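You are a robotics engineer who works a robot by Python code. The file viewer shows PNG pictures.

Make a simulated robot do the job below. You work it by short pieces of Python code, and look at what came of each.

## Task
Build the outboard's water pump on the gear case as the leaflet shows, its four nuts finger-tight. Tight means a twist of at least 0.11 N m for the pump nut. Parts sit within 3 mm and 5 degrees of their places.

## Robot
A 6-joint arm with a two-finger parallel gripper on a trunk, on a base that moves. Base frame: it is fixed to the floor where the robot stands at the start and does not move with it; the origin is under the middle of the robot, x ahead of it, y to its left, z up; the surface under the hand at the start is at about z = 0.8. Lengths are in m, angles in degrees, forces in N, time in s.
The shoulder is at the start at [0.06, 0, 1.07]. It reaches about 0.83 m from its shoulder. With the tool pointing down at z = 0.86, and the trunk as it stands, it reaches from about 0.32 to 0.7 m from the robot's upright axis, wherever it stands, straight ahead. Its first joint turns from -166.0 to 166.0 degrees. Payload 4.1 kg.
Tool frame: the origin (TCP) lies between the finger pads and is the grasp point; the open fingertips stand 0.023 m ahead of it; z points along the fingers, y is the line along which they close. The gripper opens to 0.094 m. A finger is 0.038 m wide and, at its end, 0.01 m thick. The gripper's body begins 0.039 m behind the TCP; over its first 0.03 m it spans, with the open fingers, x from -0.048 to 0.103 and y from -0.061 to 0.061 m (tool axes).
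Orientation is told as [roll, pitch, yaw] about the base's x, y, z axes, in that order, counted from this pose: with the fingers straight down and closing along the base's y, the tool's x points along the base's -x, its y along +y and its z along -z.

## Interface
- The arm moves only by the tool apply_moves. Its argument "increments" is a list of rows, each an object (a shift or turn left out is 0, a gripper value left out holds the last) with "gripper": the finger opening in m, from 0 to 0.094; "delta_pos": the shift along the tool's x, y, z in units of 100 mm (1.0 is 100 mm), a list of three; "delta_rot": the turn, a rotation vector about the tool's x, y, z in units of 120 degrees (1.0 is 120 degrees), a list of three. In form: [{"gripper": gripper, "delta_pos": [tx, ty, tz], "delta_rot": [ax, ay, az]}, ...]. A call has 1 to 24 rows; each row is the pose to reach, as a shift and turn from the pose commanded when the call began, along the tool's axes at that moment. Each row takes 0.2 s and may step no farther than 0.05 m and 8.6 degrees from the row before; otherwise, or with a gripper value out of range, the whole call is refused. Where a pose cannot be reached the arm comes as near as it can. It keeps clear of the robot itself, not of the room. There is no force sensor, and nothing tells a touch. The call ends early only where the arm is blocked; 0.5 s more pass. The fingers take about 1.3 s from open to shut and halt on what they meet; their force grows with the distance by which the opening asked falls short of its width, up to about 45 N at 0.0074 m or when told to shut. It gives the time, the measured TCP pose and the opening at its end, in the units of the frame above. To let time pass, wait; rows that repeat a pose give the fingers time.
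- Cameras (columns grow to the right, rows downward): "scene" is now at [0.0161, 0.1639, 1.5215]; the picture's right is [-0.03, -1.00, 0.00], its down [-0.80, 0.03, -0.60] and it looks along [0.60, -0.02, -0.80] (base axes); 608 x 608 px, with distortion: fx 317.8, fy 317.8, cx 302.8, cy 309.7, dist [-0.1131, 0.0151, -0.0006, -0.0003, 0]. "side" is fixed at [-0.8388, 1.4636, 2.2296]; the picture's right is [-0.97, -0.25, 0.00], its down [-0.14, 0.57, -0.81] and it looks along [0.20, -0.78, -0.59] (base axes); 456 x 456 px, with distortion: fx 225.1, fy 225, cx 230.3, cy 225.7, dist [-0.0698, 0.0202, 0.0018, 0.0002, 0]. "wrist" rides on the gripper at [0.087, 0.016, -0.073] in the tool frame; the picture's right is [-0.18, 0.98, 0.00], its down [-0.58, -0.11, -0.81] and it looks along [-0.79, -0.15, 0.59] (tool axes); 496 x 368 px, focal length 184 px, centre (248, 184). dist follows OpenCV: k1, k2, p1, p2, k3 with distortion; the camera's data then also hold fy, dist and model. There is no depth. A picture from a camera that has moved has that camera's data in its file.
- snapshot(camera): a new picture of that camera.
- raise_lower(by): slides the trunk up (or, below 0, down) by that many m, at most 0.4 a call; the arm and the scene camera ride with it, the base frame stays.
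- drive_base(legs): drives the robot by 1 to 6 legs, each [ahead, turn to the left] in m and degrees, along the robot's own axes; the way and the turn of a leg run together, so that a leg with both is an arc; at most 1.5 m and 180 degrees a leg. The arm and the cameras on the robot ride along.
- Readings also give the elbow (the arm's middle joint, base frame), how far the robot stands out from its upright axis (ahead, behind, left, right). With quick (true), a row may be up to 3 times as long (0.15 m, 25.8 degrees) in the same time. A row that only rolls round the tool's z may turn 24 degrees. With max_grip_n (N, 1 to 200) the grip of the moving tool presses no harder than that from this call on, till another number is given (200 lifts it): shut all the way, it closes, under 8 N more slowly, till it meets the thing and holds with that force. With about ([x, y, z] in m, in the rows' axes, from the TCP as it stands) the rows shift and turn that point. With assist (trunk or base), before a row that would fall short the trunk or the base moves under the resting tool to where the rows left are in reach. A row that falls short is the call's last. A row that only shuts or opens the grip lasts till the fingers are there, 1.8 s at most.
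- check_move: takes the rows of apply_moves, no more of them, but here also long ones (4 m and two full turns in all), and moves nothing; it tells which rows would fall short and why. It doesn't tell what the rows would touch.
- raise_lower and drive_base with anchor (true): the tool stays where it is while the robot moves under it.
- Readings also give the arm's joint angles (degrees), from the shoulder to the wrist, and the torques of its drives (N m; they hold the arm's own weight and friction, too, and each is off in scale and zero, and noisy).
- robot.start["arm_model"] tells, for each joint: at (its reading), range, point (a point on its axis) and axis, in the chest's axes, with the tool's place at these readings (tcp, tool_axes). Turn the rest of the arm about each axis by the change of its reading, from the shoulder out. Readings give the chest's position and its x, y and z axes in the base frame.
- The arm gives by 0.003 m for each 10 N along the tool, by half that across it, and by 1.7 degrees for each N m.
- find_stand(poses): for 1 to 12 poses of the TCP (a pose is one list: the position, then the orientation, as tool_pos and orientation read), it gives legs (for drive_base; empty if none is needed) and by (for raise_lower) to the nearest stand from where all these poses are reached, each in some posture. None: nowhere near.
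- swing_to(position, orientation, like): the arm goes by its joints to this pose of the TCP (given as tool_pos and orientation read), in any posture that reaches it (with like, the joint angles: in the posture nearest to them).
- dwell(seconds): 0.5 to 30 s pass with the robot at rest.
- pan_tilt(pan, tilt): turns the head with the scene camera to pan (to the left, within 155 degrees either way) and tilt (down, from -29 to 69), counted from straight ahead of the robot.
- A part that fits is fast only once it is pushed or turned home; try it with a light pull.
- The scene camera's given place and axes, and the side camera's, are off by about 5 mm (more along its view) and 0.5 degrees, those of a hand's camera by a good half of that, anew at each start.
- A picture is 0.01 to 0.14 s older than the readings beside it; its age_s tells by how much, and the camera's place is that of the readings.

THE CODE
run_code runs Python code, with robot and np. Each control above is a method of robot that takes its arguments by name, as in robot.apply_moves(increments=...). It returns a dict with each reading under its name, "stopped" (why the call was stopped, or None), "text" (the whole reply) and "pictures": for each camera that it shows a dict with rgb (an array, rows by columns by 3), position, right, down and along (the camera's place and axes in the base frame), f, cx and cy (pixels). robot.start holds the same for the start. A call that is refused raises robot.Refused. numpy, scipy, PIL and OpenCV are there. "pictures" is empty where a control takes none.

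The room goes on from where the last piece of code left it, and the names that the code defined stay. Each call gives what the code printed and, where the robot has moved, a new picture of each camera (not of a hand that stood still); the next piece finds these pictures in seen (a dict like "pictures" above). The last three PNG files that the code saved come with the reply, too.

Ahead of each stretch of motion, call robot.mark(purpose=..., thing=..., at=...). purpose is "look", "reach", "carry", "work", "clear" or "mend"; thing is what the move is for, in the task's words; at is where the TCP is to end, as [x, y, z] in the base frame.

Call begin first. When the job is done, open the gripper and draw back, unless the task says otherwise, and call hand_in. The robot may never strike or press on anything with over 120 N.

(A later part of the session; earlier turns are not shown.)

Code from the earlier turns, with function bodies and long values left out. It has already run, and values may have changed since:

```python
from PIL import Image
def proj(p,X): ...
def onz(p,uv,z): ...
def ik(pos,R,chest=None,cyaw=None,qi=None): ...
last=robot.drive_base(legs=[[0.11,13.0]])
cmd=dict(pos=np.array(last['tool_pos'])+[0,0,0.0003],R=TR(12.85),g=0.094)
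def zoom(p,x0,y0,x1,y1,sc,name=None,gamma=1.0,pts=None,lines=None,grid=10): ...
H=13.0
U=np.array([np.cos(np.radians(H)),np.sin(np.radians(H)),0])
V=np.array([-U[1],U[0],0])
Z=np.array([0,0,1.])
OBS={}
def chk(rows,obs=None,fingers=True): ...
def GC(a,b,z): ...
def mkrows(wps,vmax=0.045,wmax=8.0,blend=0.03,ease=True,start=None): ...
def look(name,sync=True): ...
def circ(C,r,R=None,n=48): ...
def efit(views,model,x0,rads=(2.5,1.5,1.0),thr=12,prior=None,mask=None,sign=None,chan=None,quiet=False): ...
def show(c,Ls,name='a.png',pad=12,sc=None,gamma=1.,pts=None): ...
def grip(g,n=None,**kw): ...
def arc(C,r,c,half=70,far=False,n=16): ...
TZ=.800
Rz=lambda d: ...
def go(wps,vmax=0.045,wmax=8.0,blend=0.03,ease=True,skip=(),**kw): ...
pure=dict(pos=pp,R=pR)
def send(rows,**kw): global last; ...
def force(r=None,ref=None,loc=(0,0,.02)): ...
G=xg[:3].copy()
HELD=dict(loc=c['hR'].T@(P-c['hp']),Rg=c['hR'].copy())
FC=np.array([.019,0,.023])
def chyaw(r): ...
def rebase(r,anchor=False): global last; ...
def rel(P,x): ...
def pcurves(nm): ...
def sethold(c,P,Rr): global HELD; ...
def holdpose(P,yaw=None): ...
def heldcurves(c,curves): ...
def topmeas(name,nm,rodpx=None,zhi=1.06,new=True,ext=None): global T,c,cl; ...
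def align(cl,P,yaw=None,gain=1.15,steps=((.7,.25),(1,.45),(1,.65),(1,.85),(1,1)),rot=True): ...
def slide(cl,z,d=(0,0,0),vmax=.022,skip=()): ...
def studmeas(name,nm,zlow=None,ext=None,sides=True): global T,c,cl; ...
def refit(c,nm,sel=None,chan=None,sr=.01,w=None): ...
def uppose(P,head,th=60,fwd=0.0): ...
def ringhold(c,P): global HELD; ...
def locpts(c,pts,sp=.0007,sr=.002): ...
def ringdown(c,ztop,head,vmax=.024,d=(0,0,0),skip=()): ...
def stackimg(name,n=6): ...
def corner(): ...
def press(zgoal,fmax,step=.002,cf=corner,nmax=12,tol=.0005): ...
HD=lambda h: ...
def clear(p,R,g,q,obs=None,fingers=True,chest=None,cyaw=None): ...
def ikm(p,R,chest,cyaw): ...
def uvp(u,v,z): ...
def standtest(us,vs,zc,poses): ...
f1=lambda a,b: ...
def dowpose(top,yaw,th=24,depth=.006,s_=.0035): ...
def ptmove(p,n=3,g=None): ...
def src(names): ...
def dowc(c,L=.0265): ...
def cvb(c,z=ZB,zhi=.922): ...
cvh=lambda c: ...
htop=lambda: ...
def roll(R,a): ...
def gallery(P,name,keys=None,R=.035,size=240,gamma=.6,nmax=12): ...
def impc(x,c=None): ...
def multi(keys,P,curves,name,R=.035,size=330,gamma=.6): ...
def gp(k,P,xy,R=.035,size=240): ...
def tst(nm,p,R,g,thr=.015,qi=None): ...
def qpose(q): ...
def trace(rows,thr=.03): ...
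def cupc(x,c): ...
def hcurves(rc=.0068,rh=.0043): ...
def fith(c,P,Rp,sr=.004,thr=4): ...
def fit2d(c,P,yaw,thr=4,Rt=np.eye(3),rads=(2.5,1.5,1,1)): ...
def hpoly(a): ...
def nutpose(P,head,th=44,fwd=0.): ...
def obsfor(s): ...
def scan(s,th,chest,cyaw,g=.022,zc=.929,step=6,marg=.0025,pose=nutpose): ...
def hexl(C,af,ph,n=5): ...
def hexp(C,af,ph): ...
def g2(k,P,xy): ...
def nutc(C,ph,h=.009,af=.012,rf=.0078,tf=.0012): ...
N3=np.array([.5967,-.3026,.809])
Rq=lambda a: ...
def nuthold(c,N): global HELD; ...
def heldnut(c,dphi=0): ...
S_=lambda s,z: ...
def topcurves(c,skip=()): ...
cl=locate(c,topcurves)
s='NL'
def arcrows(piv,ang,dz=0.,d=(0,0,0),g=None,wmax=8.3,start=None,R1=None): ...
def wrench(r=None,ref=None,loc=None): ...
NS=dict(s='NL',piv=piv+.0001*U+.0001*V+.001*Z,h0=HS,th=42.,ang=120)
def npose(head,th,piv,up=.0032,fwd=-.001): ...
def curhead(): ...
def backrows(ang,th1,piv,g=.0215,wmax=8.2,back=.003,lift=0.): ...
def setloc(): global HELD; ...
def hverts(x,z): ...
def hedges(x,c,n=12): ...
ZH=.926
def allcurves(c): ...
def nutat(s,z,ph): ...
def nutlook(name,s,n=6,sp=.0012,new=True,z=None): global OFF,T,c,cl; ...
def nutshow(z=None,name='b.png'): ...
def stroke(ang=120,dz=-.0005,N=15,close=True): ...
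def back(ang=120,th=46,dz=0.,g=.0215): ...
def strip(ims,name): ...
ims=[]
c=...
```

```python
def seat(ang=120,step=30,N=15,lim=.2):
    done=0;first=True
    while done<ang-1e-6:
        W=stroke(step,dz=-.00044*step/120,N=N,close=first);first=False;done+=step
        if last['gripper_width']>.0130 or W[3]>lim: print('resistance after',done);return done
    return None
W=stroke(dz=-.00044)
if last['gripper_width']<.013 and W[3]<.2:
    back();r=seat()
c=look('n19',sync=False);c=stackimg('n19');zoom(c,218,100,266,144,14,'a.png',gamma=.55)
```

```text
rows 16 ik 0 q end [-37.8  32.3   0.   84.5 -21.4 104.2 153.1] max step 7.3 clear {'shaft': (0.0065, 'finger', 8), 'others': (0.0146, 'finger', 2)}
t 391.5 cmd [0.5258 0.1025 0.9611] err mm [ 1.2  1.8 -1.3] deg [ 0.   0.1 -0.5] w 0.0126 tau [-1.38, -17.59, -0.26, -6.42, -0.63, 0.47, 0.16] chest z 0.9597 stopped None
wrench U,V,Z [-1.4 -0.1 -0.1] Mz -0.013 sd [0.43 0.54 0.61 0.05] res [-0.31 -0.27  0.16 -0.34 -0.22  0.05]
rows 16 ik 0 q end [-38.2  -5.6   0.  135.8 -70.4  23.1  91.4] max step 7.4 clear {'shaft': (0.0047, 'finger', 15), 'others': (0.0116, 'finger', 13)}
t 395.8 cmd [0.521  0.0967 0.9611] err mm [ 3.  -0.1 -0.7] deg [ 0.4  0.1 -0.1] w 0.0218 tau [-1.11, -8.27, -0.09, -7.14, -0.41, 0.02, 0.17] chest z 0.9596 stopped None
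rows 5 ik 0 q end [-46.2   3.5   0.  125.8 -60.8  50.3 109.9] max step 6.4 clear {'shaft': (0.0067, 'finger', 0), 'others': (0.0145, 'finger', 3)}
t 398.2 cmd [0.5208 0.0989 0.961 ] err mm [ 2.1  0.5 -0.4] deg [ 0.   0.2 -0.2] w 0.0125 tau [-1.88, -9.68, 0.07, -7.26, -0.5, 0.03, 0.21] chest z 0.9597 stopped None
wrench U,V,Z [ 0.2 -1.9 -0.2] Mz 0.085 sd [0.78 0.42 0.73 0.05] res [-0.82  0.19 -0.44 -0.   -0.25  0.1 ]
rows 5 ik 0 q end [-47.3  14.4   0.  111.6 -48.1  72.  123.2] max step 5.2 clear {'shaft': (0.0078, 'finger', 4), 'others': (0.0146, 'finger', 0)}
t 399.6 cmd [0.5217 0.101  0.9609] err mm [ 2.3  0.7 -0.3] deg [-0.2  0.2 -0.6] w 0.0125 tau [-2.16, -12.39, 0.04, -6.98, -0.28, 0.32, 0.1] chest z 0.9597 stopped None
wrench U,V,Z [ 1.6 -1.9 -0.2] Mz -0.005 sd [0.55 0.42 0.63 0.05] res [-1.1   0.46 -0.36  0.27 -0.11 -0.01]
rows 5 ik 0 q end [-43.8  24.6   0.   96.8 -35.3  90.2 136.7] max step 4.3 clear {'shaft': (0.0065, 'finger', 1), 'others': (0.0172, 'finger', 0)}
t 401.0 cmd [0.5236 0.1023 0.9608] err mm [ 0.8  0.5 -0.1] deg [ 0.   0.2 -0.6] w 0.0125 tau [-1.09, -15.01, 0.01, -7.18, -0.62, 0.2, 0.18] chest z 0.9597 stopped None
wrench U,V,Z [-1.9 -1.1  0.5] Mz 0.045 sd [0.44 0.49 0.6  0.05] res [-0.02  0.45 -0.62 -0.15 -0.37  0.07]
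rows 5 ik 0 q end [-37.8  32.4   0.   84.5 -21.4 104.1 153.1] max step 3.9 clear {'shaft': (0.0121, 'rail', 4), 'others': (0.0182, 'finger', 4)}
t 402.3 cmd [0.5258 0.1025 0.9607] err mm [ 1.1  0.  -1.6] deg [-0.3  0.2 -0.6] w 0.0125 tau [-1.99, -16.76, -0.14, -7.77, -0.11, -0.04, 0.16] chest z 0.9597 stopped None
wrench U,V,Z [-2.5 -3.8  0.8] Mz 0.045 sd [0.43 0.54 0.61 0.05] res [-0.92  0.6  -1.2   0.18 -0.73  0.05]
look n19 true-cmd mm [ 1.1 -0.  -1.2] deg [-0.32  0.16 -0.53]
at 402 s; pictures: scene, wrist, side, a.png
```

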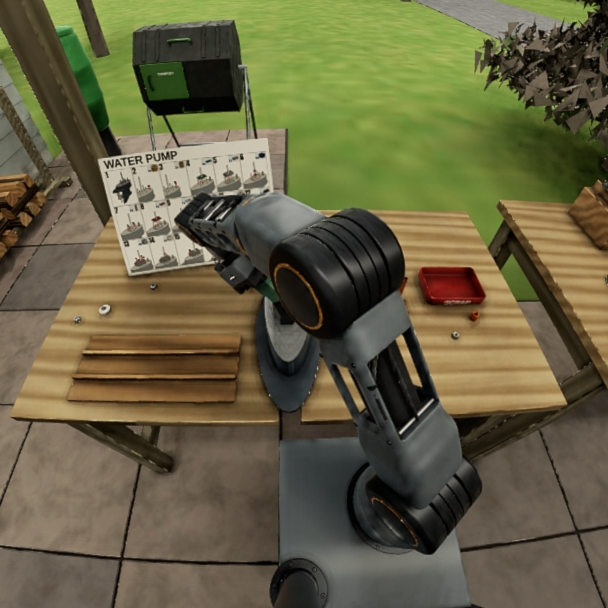

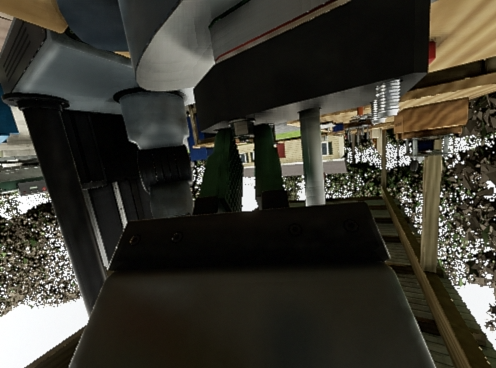

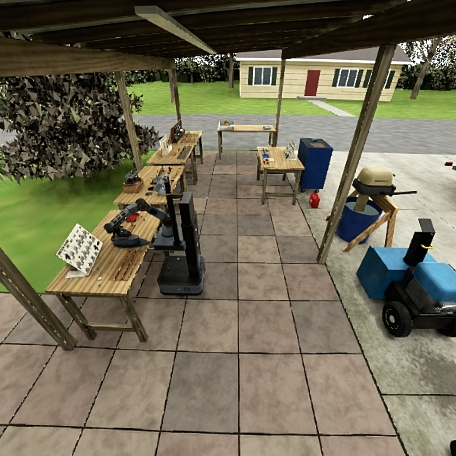

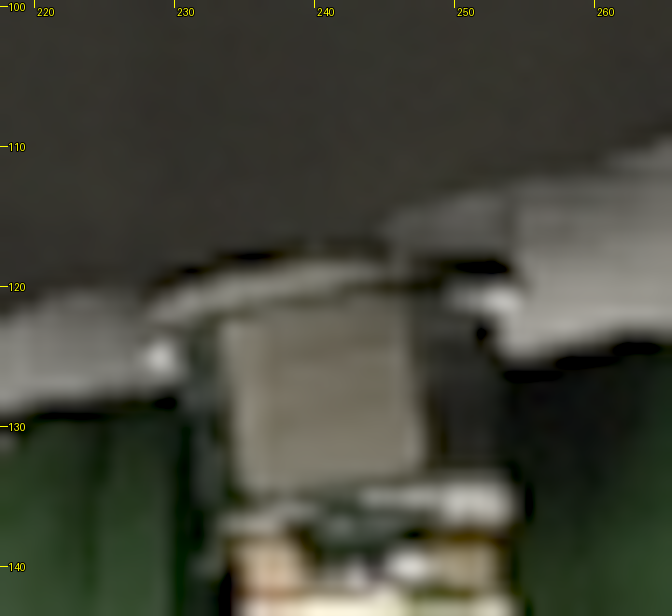

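```python
NS['piv']=NS['piv']-.0002*V-.0002*U+.0003*Z
back();r=seat()
c=look('n20',sync=False);c=stackimg('n20');zoom(c,218,100,266,144,14,'a.png',gamma=.55)
```

```text
rows 16 ik 0 q end [-38.3  -5.5   0.  135.8 -70.5  23.1  91.5] max step 7.4 clear {'shaft': (0.0048, 'finger', 15), 'others': (0.0114, 'finger', 13)}
t 406.6 cmd [0.5209 0.0964 0.961 ] err mm [ 1.7  0.4 -1.3] deg [ 0.   0.  -0.1] w 0.0213 tau [-0.63, -8.51, -0.1, -7.0, -0.38, 0.03, 0.07] chest z 0.9596 stopped None
rows 5 ik 0 q end [-46.2   3.4   0.  125.9 -60.9  50.2 110. ] max step 6.5 clear {'shaft': (0.0068, 'finger', 0), 'others': (0.0142, 'finger', 3)}
t 409.4 cmd [0.5207 0.0987 0.9609] err mm [ 1.7  1.8 -0.2] deg [ 0.1 -0.1 -0.4] w 0.0125 tau [-1.67, -9.62, 0.03, -6.74, -0.67, 0.24, 0.1] chest z 0.9597 stopped None
wrench U,V,Z [ 0.2 -0.5 -0.3] Mz -0.053 sd [0.78 0.42 0.73 0.05] res [-0.61  0.26  0.07 -0.17 -0.05 -0.01]
rows 5 ik 0 q end [-47.3  14.4   0.  111.7 -48.1  72.  123.2] max step 5.2 clear {'shaft': (0.0078, 'finger', 4), 'others': (0.0144, 'finger', 0)}
t 411.3 cmd [0.5216 0.1007 0.9607] err mm [ 1.4  0.7 -1.1] deg [-0.   0.3 -0. ] w 0.0125 tau [-0.54, -16.21, -0.01, -8.5, -1.55, 0.83, 0.02] chest z 0.9596 stopped None
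wrench U,V,Z [-1.2  0.7 -7.3] Mz -0.134 sd [0.56 0.42 0.64 0.05] res [ 0.52 -3.43 -1.87 -1.    0.4  -0.09]
rows 5 ik 0 q end [-43.7  24.5   0.   96.9 -35.3  90.1 136.7] max step 4.3 clear {'shaft': (0.0066, 'finger', 1), 'others': (0.017, 'finger', 0)}
t 412.7 cmd [0.5234 0.102  0.9606] err mm [1.5 1.9 0.5] deg [-0.3  0.1 -0.4] w 0.0125 tau [-2.2, -16.15, -0.11, -7.07, -0.53, 0.15, 0.19] chest z 0.9597 stopped None
wrench U,V,Z [-1.  -3.  -0.9] Mz 0.041 sd [0.44 0.49 0.6  0.05] res [-1.13 -0.63 -0.51 -0.06 -0.42  0.08]
rows 5 ik 0 q end [-37.8  32.4   0.   84.6 -21.4 104.1 153.1] max step 4.0 clear {'shaft': (0.0119, 'rail', 4), 'others': (0.0179, 'finger', 4)}
t 414.0 cmd [0.5257 0.1023 0.9605] err mm [0.7 0.8 0.9] deg [-0.1  0.2 -0.3] w 0.0124 tau [-2.26, -17.04, -0.01, -6.73, 0.3, 0.58, 0.11] chest z 0.9597 stopped None
wrench U,V,Z [ 1.3 -2.8  0.5] Mz 0.068 sd [0.43 0.54 0.61 0.05] res [-1.19  0.3  -0.15  0.59 -0.11  0.  ]
look n20 true-cmd mm [1.9 0.7 0.7] deg [-0.11  0.22 -0.3 ]
at 414 s; pictures: scene, wrist, side, a.png
```

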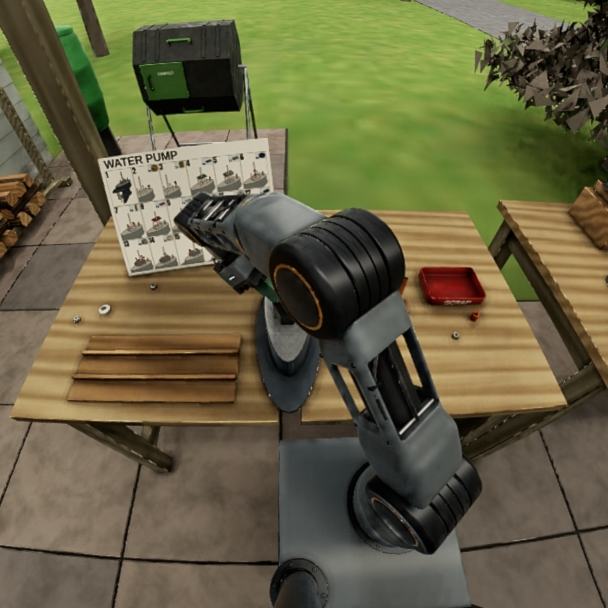

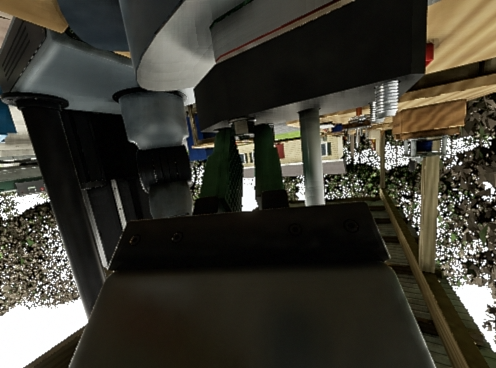

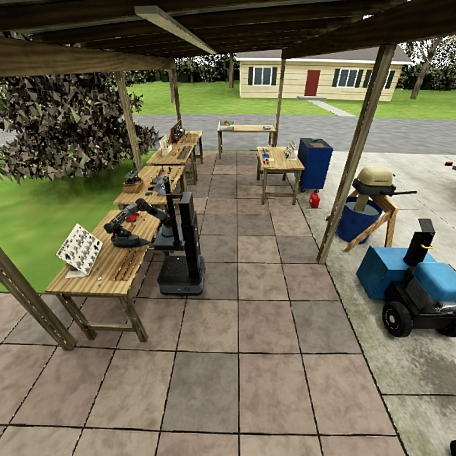

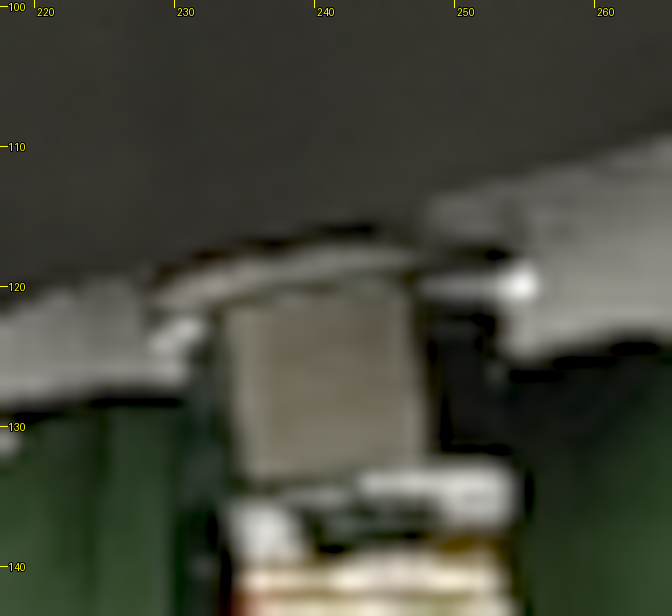

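```python
for k in range(2):
    back();r=seat()
    if r: break
c=look('n21',sync=False);c=stackimg('n21');zoom(c,218,100,266,144,14,'a.png',gamma=.55)
```

```text
rows 16 ik 0 q end [-38.3  -5.6   0.  135.9 -70.7  23.1  91.7] max step 7.4 clear {'shaft': (0.0048, 'finger', 15), 'others': (0.0113, 'finger', 13)}
t 418.9 cmd [0.5209 0.0964 0.9605] err mm [ 4.6  1.4 -1.2] deg [ 0.2  0.2 -0.1] w 0.0215 tau [-1.05, -7.62, 0.02, -7.02, -0.4, -0.03, 0.15] chest z 0.9596 stopped None
rows 5 ik 0 q end [-46.3   3.5   0.  125.9 -60.9  50.2 110.1] max step 6.5 clear {'shaft': (0.0067, 'finger', 0), 'others': (0.0141, 'finger', 3)}
t 421.5 cmd [0.5207 0.0987 0.9604] err mm [ 3.1  0.5 -0.1] deg [ 0.  -0.2 -0.2] w 0.0125 tau [-3.29, -9.65, 0.06, -7.0, -0.22, -0.31, 0.21] chest z 0.9597 stopped None
wrench U,V,Z [ 3.  -3.9 -0.2] Mz 0.051 sd [0.78 0.42 0.73 0.05] res [-2.23  0.26 -0.2   0.28 -0.6   0.1 ]
rows 5 ik 0 q end [-47.3  14.5   0.  111.7 -48.2  72.  123.3] max step 5.2 clear {'shaft': (0.0078, 'finger', 4), 'others': (0.0142, 'finger', 0)}
t 422.8 cmd [0.5216 0.1007 0.9603] err mm [ 3.3 -0.3  0.8] deg [-0.  -0.  -0.3] w 0.0126 tau [-3.0, -12.39, -0.12, -7.22, -0.04, 0.03, 0.21] chest z 0.9597 stopped None
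wrench U,V,Z [ 2.2 -4.1  0. ] Mz 0.118 sd [0.56 0.42 0.63 0.05] res [-1.94  0.43 -0.61  0.51 -0.4   0.1 ]
rows 5 ik 0 q end [-43.8  24.6   0.   96.9 -35.3  90.1 136.8] max step 4.3 clear {'shaft': (0.0066, 'finger', 1), 'others': (0.0167, 'finger', 0)}
t 424.1 cmd [0.5234 0.102  0.9602] err mm [ 1.9 -0.8  0.5] deg [-0.2 -0.2  0. ] w 0.0126 tau [-2.45, -14.44, -0.15, -6.15, 0.43, -0.01, 0.18] chest z 0.9597 stopped None
wrench U,V,Z [ 1.4 -3.6  3.3] Mz 0.131 sd [0.44 0.49 0.6  0.05] res [-1.38  0.99  0.4   0.9  -0.58  0.07]
rows 5 ik 0 q end [-37.8  32.4   0.   84.6 -21.4 104.  153.2] max step 4.0 clear {'shaft': (0.0119, 'rail', 4), 'others': (0.0176, 'finger', 4)}
t 425.5 cmd [0.5257 0.1023 0.9601] err mm [ 0.7  0.2 -1.4] deg [-0.5 -0.1 -0.2] w 0.013 tau [-3.0, -15.96, 0.11, -7.39, 0.43, 0.0, 0.2] chest z 0.9597 stopped None
wrench U,V,Z [-0.5 -5.4  2. ] Mz 0.160 sd [0.43 0.54 0.61 0.05] res [-1.93  1.39 -0.82  0.72 -0.69  0.09]
rows 16 ik 0 q end [-38.3  -5.4   0.  135.9 -70.9  23.1  92. ] max step 7.4 clear {'shaft': (0.0048, 'finger', 15), 'others': (0.0113, 'finger', 13)}
t 429.7 cmd [0.5209 0.0964 0.9601] err mm [ 3.1 -0.  -0.2] deg [0.3 0.1 0. ] w 0.022 tau [-1.04, -8.22, 0.0, -7.04, -0.33, 0.04, 0.11] chest z 0.9596 stopped None
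rows 5 ik 0 q end [-46.3   3.5   0.  125.9 -61.   50.2 110.2] max step 6.5 clear {'shaft': (0.0067, 'finger', 0), 'others': (0.0139, 'finger', 3)}
t 432.4 cmd [0.5207 0.0987 0.96  ] err mm [ 1.9  0.6 -0.1] deg [ 0.1 -0.1  0.2] w 0.0137 tau [-1.86, -8.27, 0.17, -6.29, -0.33, 0.13, 0.21] chest z 0.9597 stopped None
wrench U,V,Z [ 0.2 -1.2  2.3] Mz 0.093 sd [0.78 0.42 0.73 0.05] res [-0.8   1.61  0.51  0.17 -0.16  0.1 ]
resistance after 30
look n21 true-cmd mm [ 1.7  0.6 -0.1] deg [ 0.07 -0.11  0.13]
at 432 s; pictures: scene, wrist, side, a.png
```

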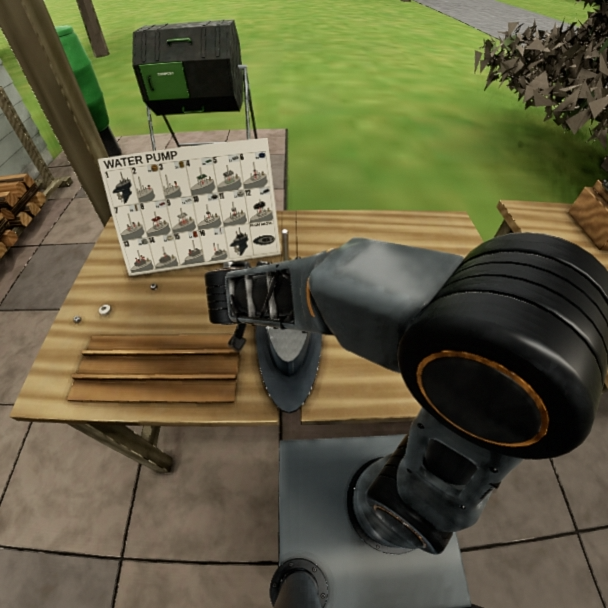

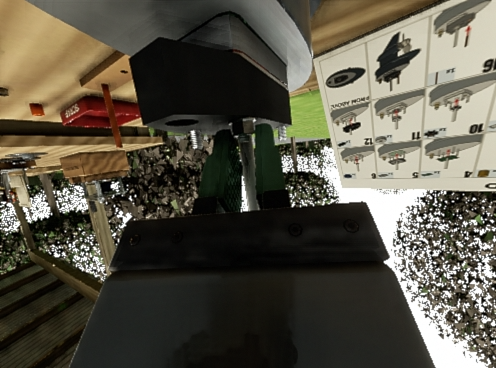

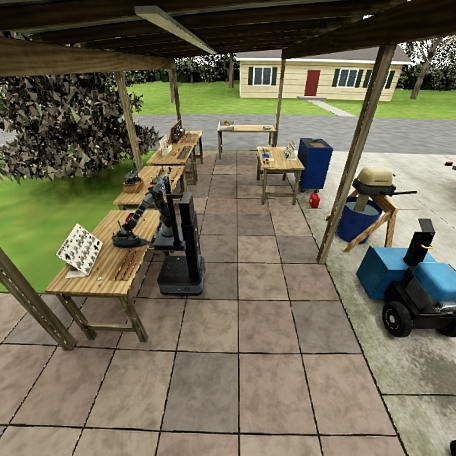

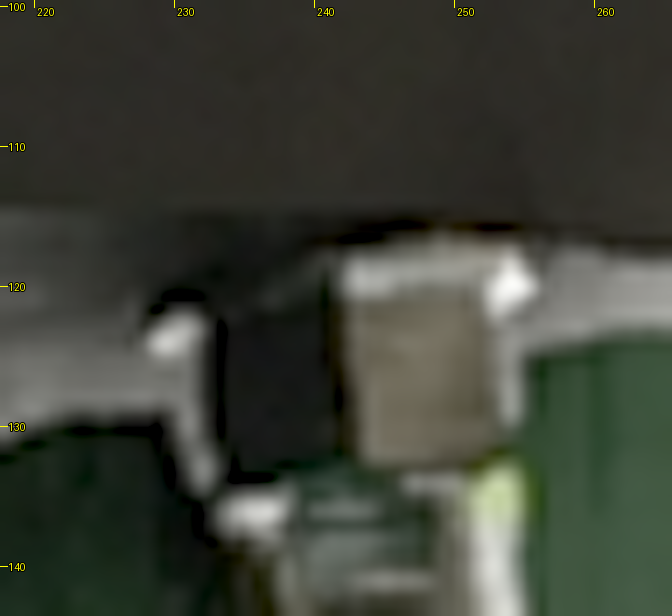

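```python
def shot(name): 
    c=look(name,sync=False);return zoom(c,222,104,262,142,7,None,gamma=.55)
ims=[];W=stroke(20,dz=0,N=40,close=True);ims.append(shot('n22'))
for k in range(3):
    if W[3]>.24: break
    W=stroke(20,dz=0,N=40,close=False);ims.append(shot('n22'))
strip(ims,'a.png');print(curhead()-H)
```

```text
rows 4 ik 0 q end [-47.6  10.9   0.  116.7 -52.4  65.1 119.1] max step 4.5 clear {'shaft': (0.0103, 'finger', 3), 'others': (0.0139, 'finger', 0)}
t 433.7 cmd [0.5212 0.1001 0.96  ] err mm [ 2.   2.1 -0.1] deg [-0.  -0.2  0. ] w 0.0132 tau [-2.03, -10.35, -0.03, -6.38, -0.32, 0.04, 0.26] chest z 0.9597 stopped None
wrench U,V,Z [-0.1 -2.1  2.3] Mz 0.144 sd [0.62 0.41 0.66 0.05] res [-0.97  1.5   0.27  0.23 -0.35  0.15]
look n22 true-cmd mm [ 2.3  1.  -0.7] deg [-0.03 -0.12 -0.03]
rows 4 ik 0 q end [-46.5  18.1   0.  106.7 -43.9  78.4 127.6] max step 3.9 clear {'shaft': (0.0065, 'finger', 3), 'others': (0.0152, 'finger', 0)}
t 434.8 cmd [0.5221 0.1013 0.96  ] err mm [ 1.5  0.9 -0.5] deg [-0.  -0.1  0. ] w 0.0132 tau [-2.79, -13.17, 0.02, -7.59, -0.38, 0.08, 0.25] chest z 0.9597 stopped None
wrench U,V,Z [ 0.3 -4.  -0.5] Mz 0.133 sd [0.51 0.44 0.62 0.05] res [-1.73  0.57 -1.01  0.16 -0.4   0.14]
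look n22 true-cmd mm [ 1.8  0.3 -0.2] deg [-0.09 -0.06 -0.02]
rows 4 ik 0 q end [-43.7  24.7   0.   96.9 -35.3  90.1 136.7] max step 3.5 clear {'shaft': (0.0069, 'finger', 0), 'others': (0.0183, 'finger', 0)}
t 436.1 cmd [0.5234 0.102  0.96  ] err mm [ 2.   0.7 -0.8] deg [-0.3  0.  -0.1] w 0.0132 tau [-2.22, -13.35, 0.07, -6.65, 0.21, -0.14, 0.3] chest z 0.9597 stopped None
wrench U,V,Z [-0.3 -3.6  4. ] Mz 0.244 sd [0.44 0.49 0.6  0.05] res [-1.15  2.11 -0.09  0.68 -0.71  0.19]
look n22 true-cmd mm [ 2.4  0.4 -0.2] deg [-0.32  0.04 -0.06]
-81.99999999999999
at 436 s; pictures: scene, wrist, side, a.png
```

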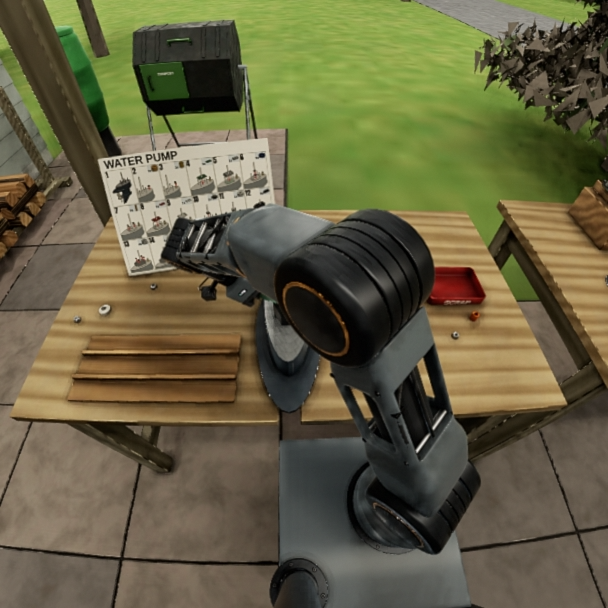

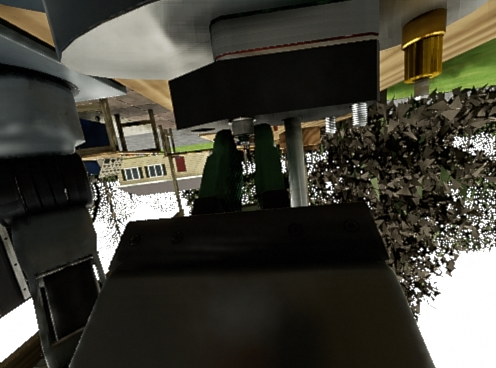

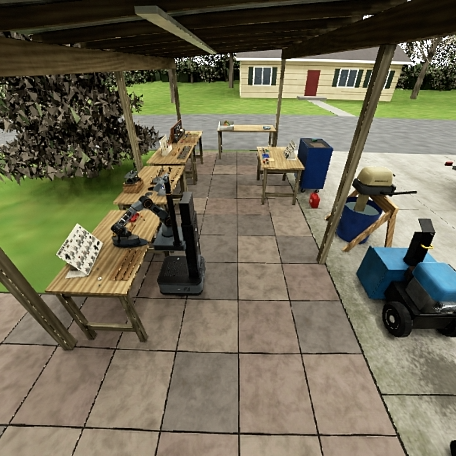

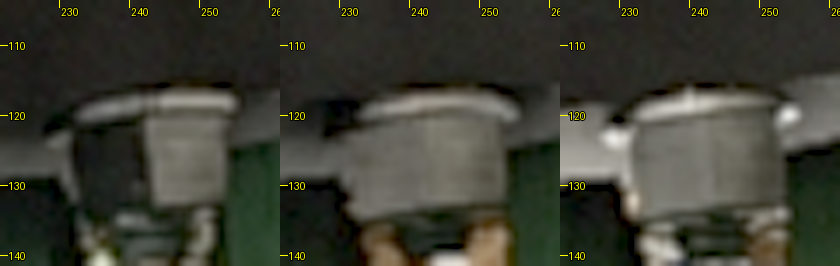

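```python
Ws=[wrench()]
for k in range(3):
    last=robot.dwell(seconds=.5);Ws.append(wrench());print(last['joint torques'],last['gripper_width'])
print(np.mean(Ws,0))
nutlook('n23',s);nutshow(ZH)
```

```text
wrench U,V,Z [-0.3 -3.6  4. ] Mz 0.244 sd [0.44 0.49 0.6  0.05] res [-1.15  2.11 -0.09  0.68 -0.71  0.19]
wrench U,V,Z [ 0.3 -3.3  3.4] Mz 0.119 sd [0.44 0.49 0.6  0.05] res [-1.36  2.13 -0.08  0.63 -0.58  0.09]
[-2.43, -13.36, 0.0, -6.63, 0.16, -0.01, 0.2] 0.0132
wrench U,V,Z [ 0.7 -3.1  3.4] Mz 0.078 sd [0.44 0.49 0.6  0.05] res [-1.21  2.05 -0.11  0.71 -0.53  0.04]
[-2.28, -13.44, -0.19, -6.66, 0.24, 0.04, 0.15] 0.0132
wrench U,V,Z [-0.5 -3.3  3.5] Mz 0.077 sd [0.44 0.49 0.6  0.05] res [-1.33  1.77  0.14  0.45 -0.74  0.09]
[-2.4, -13.71, -0.04, -6.41, -0.02, -0.17, 0.2] 0.0132
[ 0.0803 -3.3209  3.5769  0.1296]
look n23 true-cmd mm [ 2.3 -0.1 -0.8] deg [-0.29  0.03 -0.44]
locate d mm [-0.36 -0.31  0.3 ] deg [-0.04  0.29 -0.  ] n 105 med px 0.23 sd [0.11 0.19 0.07]
held point z 0.9262  off mm U -0.14 V -1.05
OFF mm [ 2.2  0.2 -1. ]
at 438 s; pictures: scene, wrist, side, b.png
```

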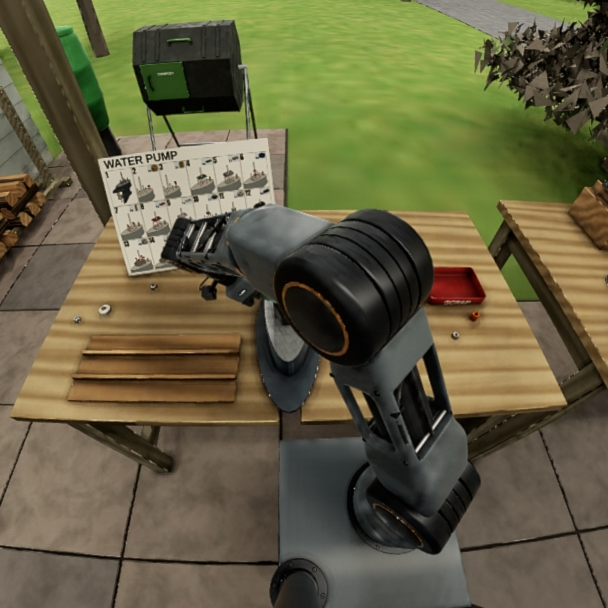

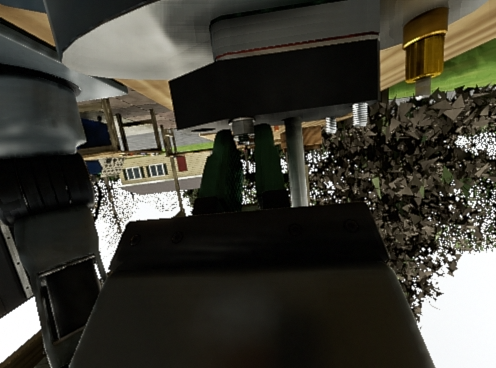

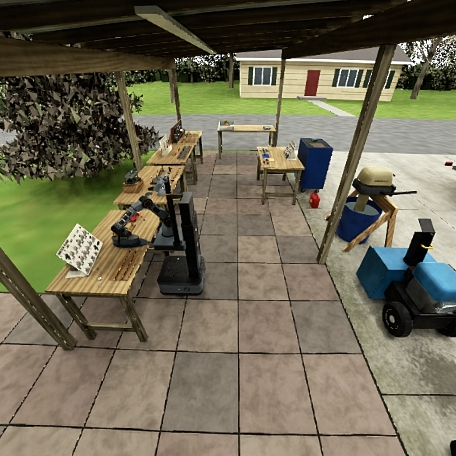

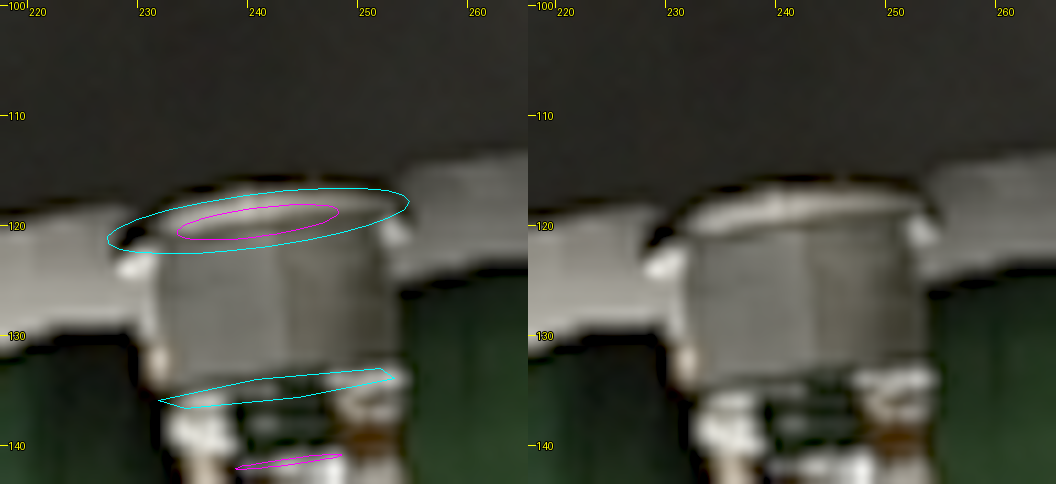

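```python
ch=np.array(last['chest position']);cy=chyaw(last)
for dz in(0,.06,.12,.18):
    print('dz',dz)
    for th in(44,46):
        r,out=scan('FR',th,ch+dz*Z,cy,g=.0125,marg=.002,step=4);print('  ',th,r,[ (al,q2.tolist()) for al,ok,j,q2,m,e in out if al in(28,-92)])
    for hd in(40,-20,-80):
        p,R=nutpose(np.r_[N3[:2],.8035],hd,44);q,e=ikm(p,R,ch+dz*Z,cy);print('   pick',hd,q,e,{k:v for k,v in clear(p,R,.022,q,chest=ch+dz*Z,cyaw=cy).items() if v[0]<.03})
multi(['i5','h3','i4','c4','i3','c3'],np.r_[N3[:2],.807],lambda c:[],'a.png',R=.014,gamma=1.6)
```

```text
dz 0
   44 [(-92, 24, 116), (76, 92, 16)] [(np.int64(-92), [-7.4, 7.7, 0.0, 120.1, 61.0, 38.0, -96.3]), (np.int64(28), [-15.1, 44.1, 0.0, 64.4, 12.7, 113.7, -162.5])]
   46 [(-96, 16, 112), (80, 96, 16)] [(np.int64(-92), [-6.8, 7.6, 0.0, 121.1, 65.1, 38.3, -100.5]), (np.int64(28), [-15.0, 44.9, 0.0, 63.8, 13.3, 115.0, -162.4])]
   pick 40 [  50.6   21.9    0.   128.6   72.    45.4 -137.6] 0.0 {'nut3': (0.0023, 'finger'), 'bench': (0.0035, 'hand')}
   pick -20 [ 32.2  12.7   0.  144.2   2.3 -20.9  -1.3] 0.0 {'nut3': (0.0023, 'finger'), 'bench': (0.0035, 'hand')}
   pick -80 [ 14.4  22.3   0.  127.8 -70.4  46.4 137.5] 0.0 {'nut3': (0.0023, 'finger'), 'holder': (0.0253, 'cam'), 'bench': (0.0035, 'hand')}
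dz 0.06
   44 [(-92, 32, 124), (64, 92, 28)] [(np.int64(-92), [-7.4, 14.7, 0.0, 123.4, 74.1, 34.0, -112.4]), (np.int64(28), [-15.1, 47.9, 0.0, 68.3, 12.1, 106.2, -164.2])]
   46 [(-96, 36, 132), (64, 96, 32)] [(np.int64(-92), [-6.8, 14.8, 0.0, 124.3, 78.3, 35.1, -116.9]), (np.int64(28), [-15.0, 49.3, 0.0, 66.5, 12.6, 108.5, -164.1])]
   pick 40 [  50.6   32.3    0.   127.5   81.3   43.3 -150.6] 0.0 {'nut3': (0.0023, 'finger'), 'bench': (0.0035, 'hand')}
   pick -20 [ 32.2  26.    0.  143.    1.5 -33.   -0.4] 0.0 {'nut3': (0.0023, 'finger'), 'bench': (0.0035, 'hand')}
   pick -80 [ 14.4  32.6   0.  126.8 -79.3  43.9 150.1] 0.0 {'nut3': (0.0023, 'finger'), 'holder': (0.0253, 'cam'), 'bench': (0.0035, 'hand')}
dz 0.12
   44 [(-92, 32, 124), (68, 92, 24)] [(np.int64(-92), [-7.4, 23.2, 0.0, 124.7, 88.9, 32.6, -130.2]), (np.int64(28), [-15.1, 53.1, 0.0, 69.7, 11.8, 99.7, -165.6])]
   46 [(-96, 32, 128), (68, 96, 28)] [(np.int64(-92), [-6.8, 23.5, 0.0, 125.4, 92.6, 34.3, -134.2]), (np.int64(28), [-15.0, 54.6, 0.0, 67.8, 12.2, 102.1, -165.6])]
   pick 40 [  50.6   43.3    0.   124.4   89.8   42.6 -162.2] 0.0 {'nut3': (0.0023, 'finger'), 'bench': (0.0035, 'hand')}
   pick -20 [ 32.2  39.7   0.  139.3   1.2 -43.   -0. ] 0.0 {'nut3': (0.0023, 'finger'), 'bench': (0.0035, 'hand')}
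   pick -80 [ 14.4  43.5   0.  123.7 -87.5  43.  161.4] 0.0 {'nut3': (0.0023, 'finger'), 'holder': (0.0253, 'cam'), 'bench': (0.0035, 'hand')}
dz 0.18
   44 [(-92, 32, 124), (68, 92, 24)] [(np.int64(-92), [-7.4, 33.0, 0.0, 123.8, 102.7, 33.5, -146.6]), (np.int64(28), [-15.1, 59.6, 0.0, 68.8, 11.7, 94.3, -166.8])]
   46 [(-96, 32, 128), (68, 96, 28)] [(np.int64(-92), [-6.8, 33.5, 0.0, 124.4, 105.3, 35.7, -149.7]), (np.int64(28), [-15.0, 61.1, 0.0, 66.7, 12.0, 96.9, -166.7])]
   pick 40 [  50.6   54.5    0.   119.3   96.3   43.  -171.1] 0.0 {'nut3': (0.0023, 'finger'), 'bench': (0.0035, 'hand')}
   pick -20 [ 32.2  52.8   0.  133.5   1.1 -50.3   0.2] 0.0 {'nut3': (0.0023, 'finger'), 'bench': (0.0035, 'hand')}
   pick -80 [ 14.4  54.6   0.  118.6 -94.   43.1 170.3] 0.0 {'nut3': (0.0023, 'finger'), 'holder': (0.0253, 'cam'), 'bench': (0.0035, 'hand')}
at 438 s; pictures: a.png
```

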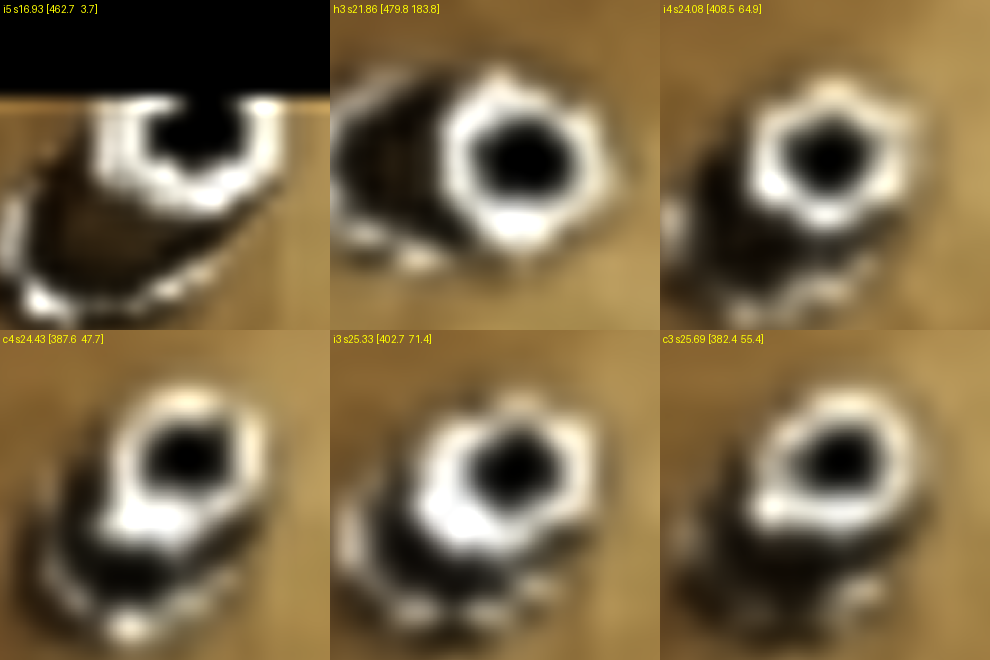

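```python
for k,tile,pts in(('i4',(660,0),[(835,80),(912,118),(905,190),(825,230),(750,197),(758,115)]),('i3',(330,330),[(520,393),(592,425),(590,505),(510,548),(425,512),(440,425)])):
    Wp=np.array([onz(*gp(k,np.r_[N3[:2],.807],np.array(p_)-tile,R=.014,size=330),.809) for p_ in pts]);d=Wp-Wp.mean(0);print(k,Wp.mean(0),np.degrees(np.angle(np.exp(6j*np.arctan2(d[:,1],d[:,0])).sum()))/6)
robot.mark(purpose='clear',thing='pump nut',at=[float(x) for x in cmd['pos']+.06*Z])
grip(.0215)
rebase(robot.raise_lower(by=.06))
print(cmd['pos'],pure['pos'])
```

```text
i4 [ 0.5967 -0.3015  0.809 ] 13.17610434091005
i3 [ 0.5972 -0.3033  0.809 ] 13.039557952417683
t 438.3 cmd [0.5234 0.102  0.96  ] err mm [ 0.7  1.5 -0.6] deg [ 0.1  0.  -0.3] w 0.0213 tau [-0.8, -15.98, 0.22, -6.54, -0.57, 0.54, 0.06] chest z 0.9596 stopped None
t 439.6 tool [0.5263, 0.104, 1.0184] [0.0, -45.9, -69.7] cmd ori [ -0.   -46.   -69.39] chest [0.1652, -0.1867, 1.021] 13.37 q [-43.6, 25.2, 0.0, 96.6, -35.1, 89.8, 137.1] stopped None
[0.5263 0.104  1.0184] [0.5265 0.1074 1.0178]
at 440 s; pictures: scene, wrist, side
```

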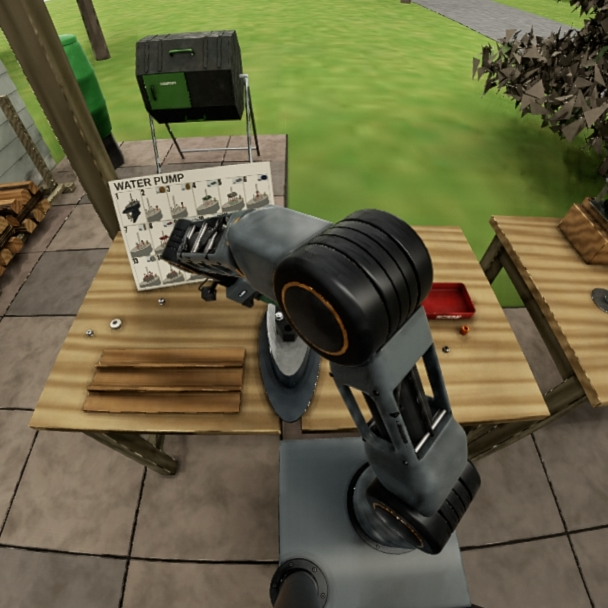

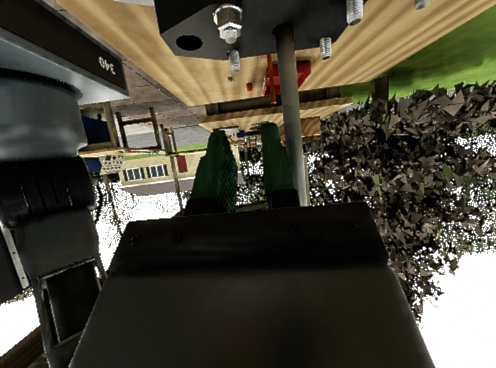

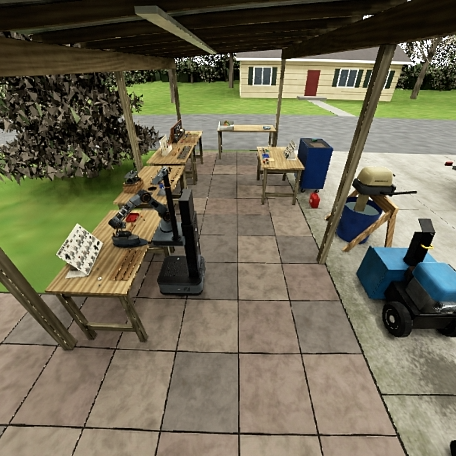

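```python
OBS.pop('nut3',None);N3=np.array([.5967,-.3026,.809])
OBS['nuts']=(np.vstack([circ(S_('NL',z),.008,n=10) for z in(.927,.935)]),0)
pn,Rn=nutpose(np.r_[N3[:2],.8037],43,44,-.001);qb=tst('pick',pn,Rn,.022,.04)
p0=cmd['pos'].copy();qa=np.array(last['joint angles']);qb,_=ik(pn+.05*Z,Rn,qi=qb);print(qa,qb,rel(pn,G))
Rq=lambda a:qpose(qa+(qb-qa)*a)[1]
wp=[(GC(-.07,.02,1.04),Rq(.12)),(GC(-.10,-.06,1.05),Rq(.3)),(GC(-.09,-.18,1.03),Rq(.52)),(GC(-.07,-.30,.97),Rq(.76)),(pn+.08*Z+.01*V,Rq(.96)),(pn+.05*Z,Rn),(pn+.028*Z,Rn)]
rows=mkrows(wp,vmax=.045,blend=.03);print(chk(rows));trace(rows)
```

```text
pick         [  50.9   33.1    0.   126.1   77.8   44.5 -150.1] 0.0 {'bench': (0.0037, 'hand')}
[-43.6  25.2   0.   96.6 -35.1  89.8 137.1] [  50.9   24.5    0.   127.2   70.6   46.6 -139.9] [-0.0585 -0.3889]
rows 31 ik 0 q end [  50.9   28.2    0.   126.9   73.8   45.5 -144.4] max step 14.8 clear {'shaft': (0.0077, 'finger', 0), 'bench': (0.0317, 'hand', 30)}
True
0 [-0.038  0.025  1.02 ] [-43.3  25.    0.   96.2 -34.1  90.  134.4]  {'shaft': (0.0077, 'finger')}
1 [-0.043  0.024  1.023] [-42.7  23.9   0.   96.3 -31.4  90.3 129.4]  {'shaft': (0.0129, 'finger')}
2 [-0.052  0.023  1.029] [-41.8  22.6   0.   96.2 -27.2  91.3 121.9]  {'shaft': (0.0198, 'finger')}
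3 [-0.06   0.021  1.034] [-40.8  21.6   0.   96.  -23.   92.9 114.6]  {'shaft': (0.0269, 'finger')}
4 [-0.069  0.019  1.039] [-39.6  20.8   0.   95.9 -19.2  94.8 107.4]  {}
5 [-0.075  0.007  1.042] [-37.2  17.8   0.   98.6 -15.7  92.9  99.6]  {'shaft': (0.0233, 'rail')}
6 [-0.08  -0.008  1.043] [-34.2  14.8   0.  101.5 -12.3  91.1  91.2]  {'shaft': (0.0173, 'rail')}
7 [-0.086 -0.022  1.045] [-31.   12.2   0.  104.   -8.8  90.   82.4]  {'shaft': (0.016, 'body')}
8 [-0.091 -0.037  1.047] [-27.5  10.2   0.  106.1  -5.3  89.8  73.4]  {'shaft': (0.0212, 'body')}
9 [-0.097 -0.052  1.049] [-23.8   8.7   0.  107.7  -2.1  90.4  64.2]  {}
10 [-0.099 -0.069  1.048] [-19.6   6.9   0.  109.9   0.5  89.4  54.7]  {}
11 [-0.098 -0.089  1.045] [-14.6   4.6   0.  112.7   2.8  86.1  44.4]  {}
12 [-0.096 -0.11   1.042] [ -9.2   3.    0.  114.8   5.6  83.6  33.5]  {}
13 [-0.094 -0.131  1.038] [ -3.4   2.4   0.  116.3   8.8  82.2  22. ]  {}
14 [-0.092 -0.151  1.035] [  2.4   2.7   0.  117.   12.1  82.   10.4]  {}
15 [-0.091 -0.172  1.031] [  8.2   4.    0.  116.9  15.3  82.9  -1.1]  {}
16 [-0.088 -0.193  1.024] [ 13.2   4.5   0.  117.9  17.4  80.7 -11.6]  {}
17 [-0.084 -0.214  1.013] [ 18.    4.5   0.  119.6  19.8  76.4 -22.2]  {}
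18 [-0.081 -0.235  1.003] [ 23.    5.3   0.  120.9  23.1  72.9 -33.5]  {}
19 [-0.077 -0.256  0.992] [ 28.    6.9   0.  121.5  27.1  70.4 -45.5]  {}
20 [-0.074 -0.277  0.982] [ 32.9   9.5   0.  121.5  31.6  69.1 -57.7]  {}
21 [-0.07  -0.297  0.971] [ 37.6  12.9   0.  120.7  36.2  69.1 -69.8]  {}
22 [-0.068 -0.315  0.959] [ 40.3  13.9   0.  121.8  39.2  64.5 -79.5]  {}
23 [-0.065 -0.333  0.946] [ 42.9  14.9   0.  123.1  43.4  59.6 -90. ]  {}
24 [-0.063 -0.35   0.934] [  45.5   16.5    0.   124.2   49.    55.5 -101.9]  {}
25 [-0.06  -0.368  0.922] [  48.2   18.8    0.   125.    56.    52.7 -115.2]  {}
26 [-0.058 -0.383  0.902] [  50.3   22.     0.   126.1   64.4   49.5 -130. ]  {}
27 [-0.058 -0.388  0.881] [  50.9   24.9    0.   127.2   71.1   46.4 -140.4]  {}
28 [-0.058 -0.389  0.868] [  50.9   27.     0.   127.    72.8   45.8 -143. ]  {}
29 [-0.058 -0.389  0.863] [  50.9   27.9    0.   126.9   73.5   45.6 -144.1]  {}
30 [-0.058 -0.389  0.861] [  50.9   28.2    0.   126.9   73.8   45.5 -144.4]  {}
at 440 s; pictures: none, as the robot has not moved
```

```python
robot.mark(purpose='reach',thing='pump nut',at=[float(x) for x in pn])
go(wp,vmax=.045,blend=.03)
c=look('m1',sync=False);c=stackimg('m1')
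NP=dict(h=.009,af=.0123,rf=.0084,tf=.0014)
def nutfit(c,N,ph,name='a.png'):
    def m(x,c):
        C=np.array([x[0],x[1],TZ]);E=hexl(C+NP['h']*Z,NP['af'],x[2],5)
        return E+[arc(C,NP['rf'],c,80,n=16)]
    x=efit([c],m,[N[0],N[1],ph],rads=(3,2,1.2),thr=10,prior=[.002,.002,.15])
    show(c,nutc(x,x[2],**NP),name,pad=12,gamma=.8);print(x[:2],np.degrees(x[2]));return x
x=nutfit(c,N3,np.radians(13))
```

```text
rows 31 ik 0 q end [  50.9   28.2    0.   126.9   73.8   45.5 -144.4] max step 14.8 clear {'shaft': (0.0077, 'finger', 0), 'bench': (0.0317, 'hand', 30)}
t 443.3 cmd [ 0.5154 -0.1001  1.0312] err mm [-0.9 -0.2  0. ] deg [ 0.6 -0.3 -0.4] w 0.0213 tau [-1.57, -9.34, -0.15, -6.65, 0.21, 0.44, 0.15] chest z 1.021 stopped None
t 446.6 cmd [ 0.5943 -0.3049  0.8614] err mm [-1.7  0.4 -0.8] deg [ 0.1  0.2 -0.1] w 0.0213 tau [-0.85, -13.6, -0.01, -4.51, 0.38, 0.61, 0.12] chest z 1.021 stopped None
look m1 true-cmd mm [-1.8  0.4 -0.2] deg [ 0.06  0.21 -0.07]
fit [0.5971, -0.30343, 0.39698] n 40 med px 0.18 sd mm [ 0.11  0.09 36.86]
show a.png origin 205 54 sc 14
[ 0.5971 -0.3034] 22.745513714202954
at 447 s; pictures: scene, wrist, side, a.png
```

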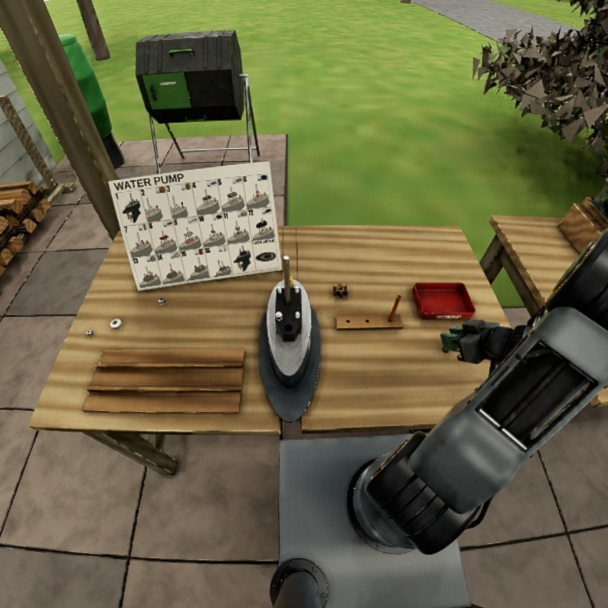

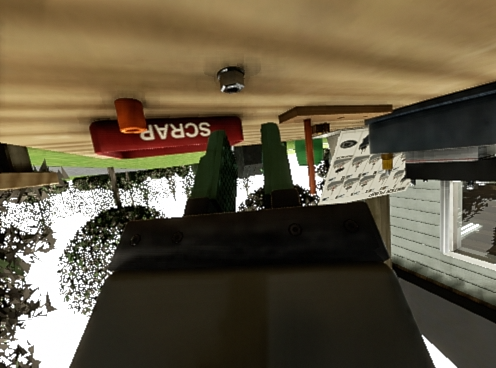

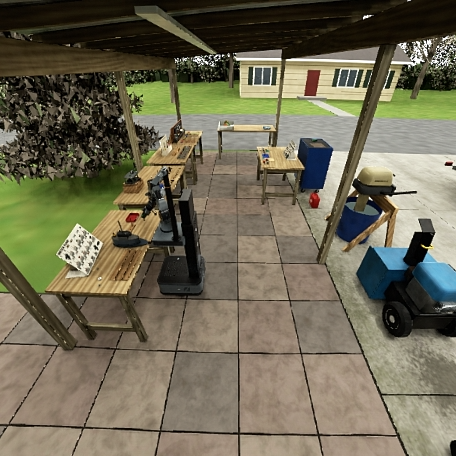

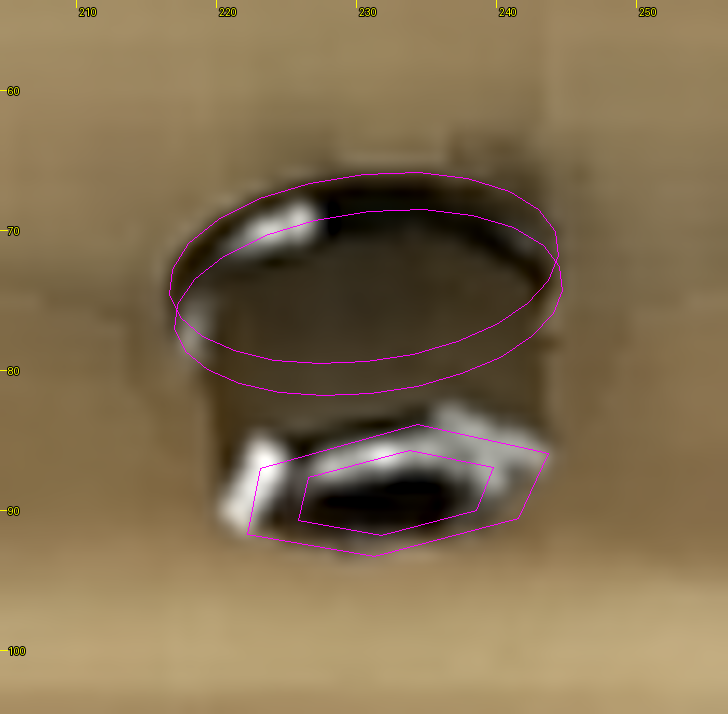

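```python
N3m=np.array([x[0],x[1],.809]);cmd['pos']=c['hp'].copy()
pn,Rn=nutpose(np.r_[N3m[:2],.8035],43,44,-.001)
ref=last
go([(pn+.01*Z,Rn),(pn,Rn)],vmax=.012);F=force(ref=ref)
grip(0,22);F=force(ref=ref)
c=look('m2',sync=False);c=stackimg('m2',10)
print('corner',Rz(-43)@(c['hp']+c['hR']@FC-np.r_[N3m[:2],TZ]))
nuthold(c,N3m)
zoom(c,215,102,275,150,15,'a.png',gamma=.6,lines=[(proj(c,L),1) for L in heldnut(c,np.pi/6)])
zoom(c,215,102,275,150,15,'b.png',gamma=.6)
```

```text
rows 7 ik 0 q end [  51.    33.2    0.   126.    77.7   44.5 -150. ] max step 1.7 clear {'bench': (0.0035, 'hand', 6)}
t 448.4 cmd [ 0.5947 -0.3057  0.8332] err mm [-0.3 -1.3  1.2] deg [ 0.1  0.2 -0.2] w 0.0213 tau [-0.74, -14.55, 0.02, -3.9, 0.3, 0.75, 0.08] chest z 1.021 stopped None
force U,V,Z [ 0.9 -0.3 -0.9] tau res [ 0.11 -0.05  0.28 -0.04  0.11 -0.04]
t 449.9 cmd [ 0.5947 -0.3057  0.8332] err mm [-0.3 -1.4  1.2] deg [ 0.1  0.2 -0.2] w 0.0122 tau [-1.11, -14.24, -0.04, -3.87, 0.26, 0.65, 0.09] chest z 1.021 stopped None
force U,V,Z [-0.1 -0.6  0.7] tau res [-0.26  0.26  0.31 -0.08  0.01 -0.03]
look m2 true-cmd mm [-0.5 -2.1  0.7] deg [ 0.05  0.28 -0.15]
corner [-0.0029 -0.0011  0.0042]
nut in hand [0.0198 0.0011 0.028 ]
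at 450 s; pictures: scene, wrist, side, a.png, b.png
```

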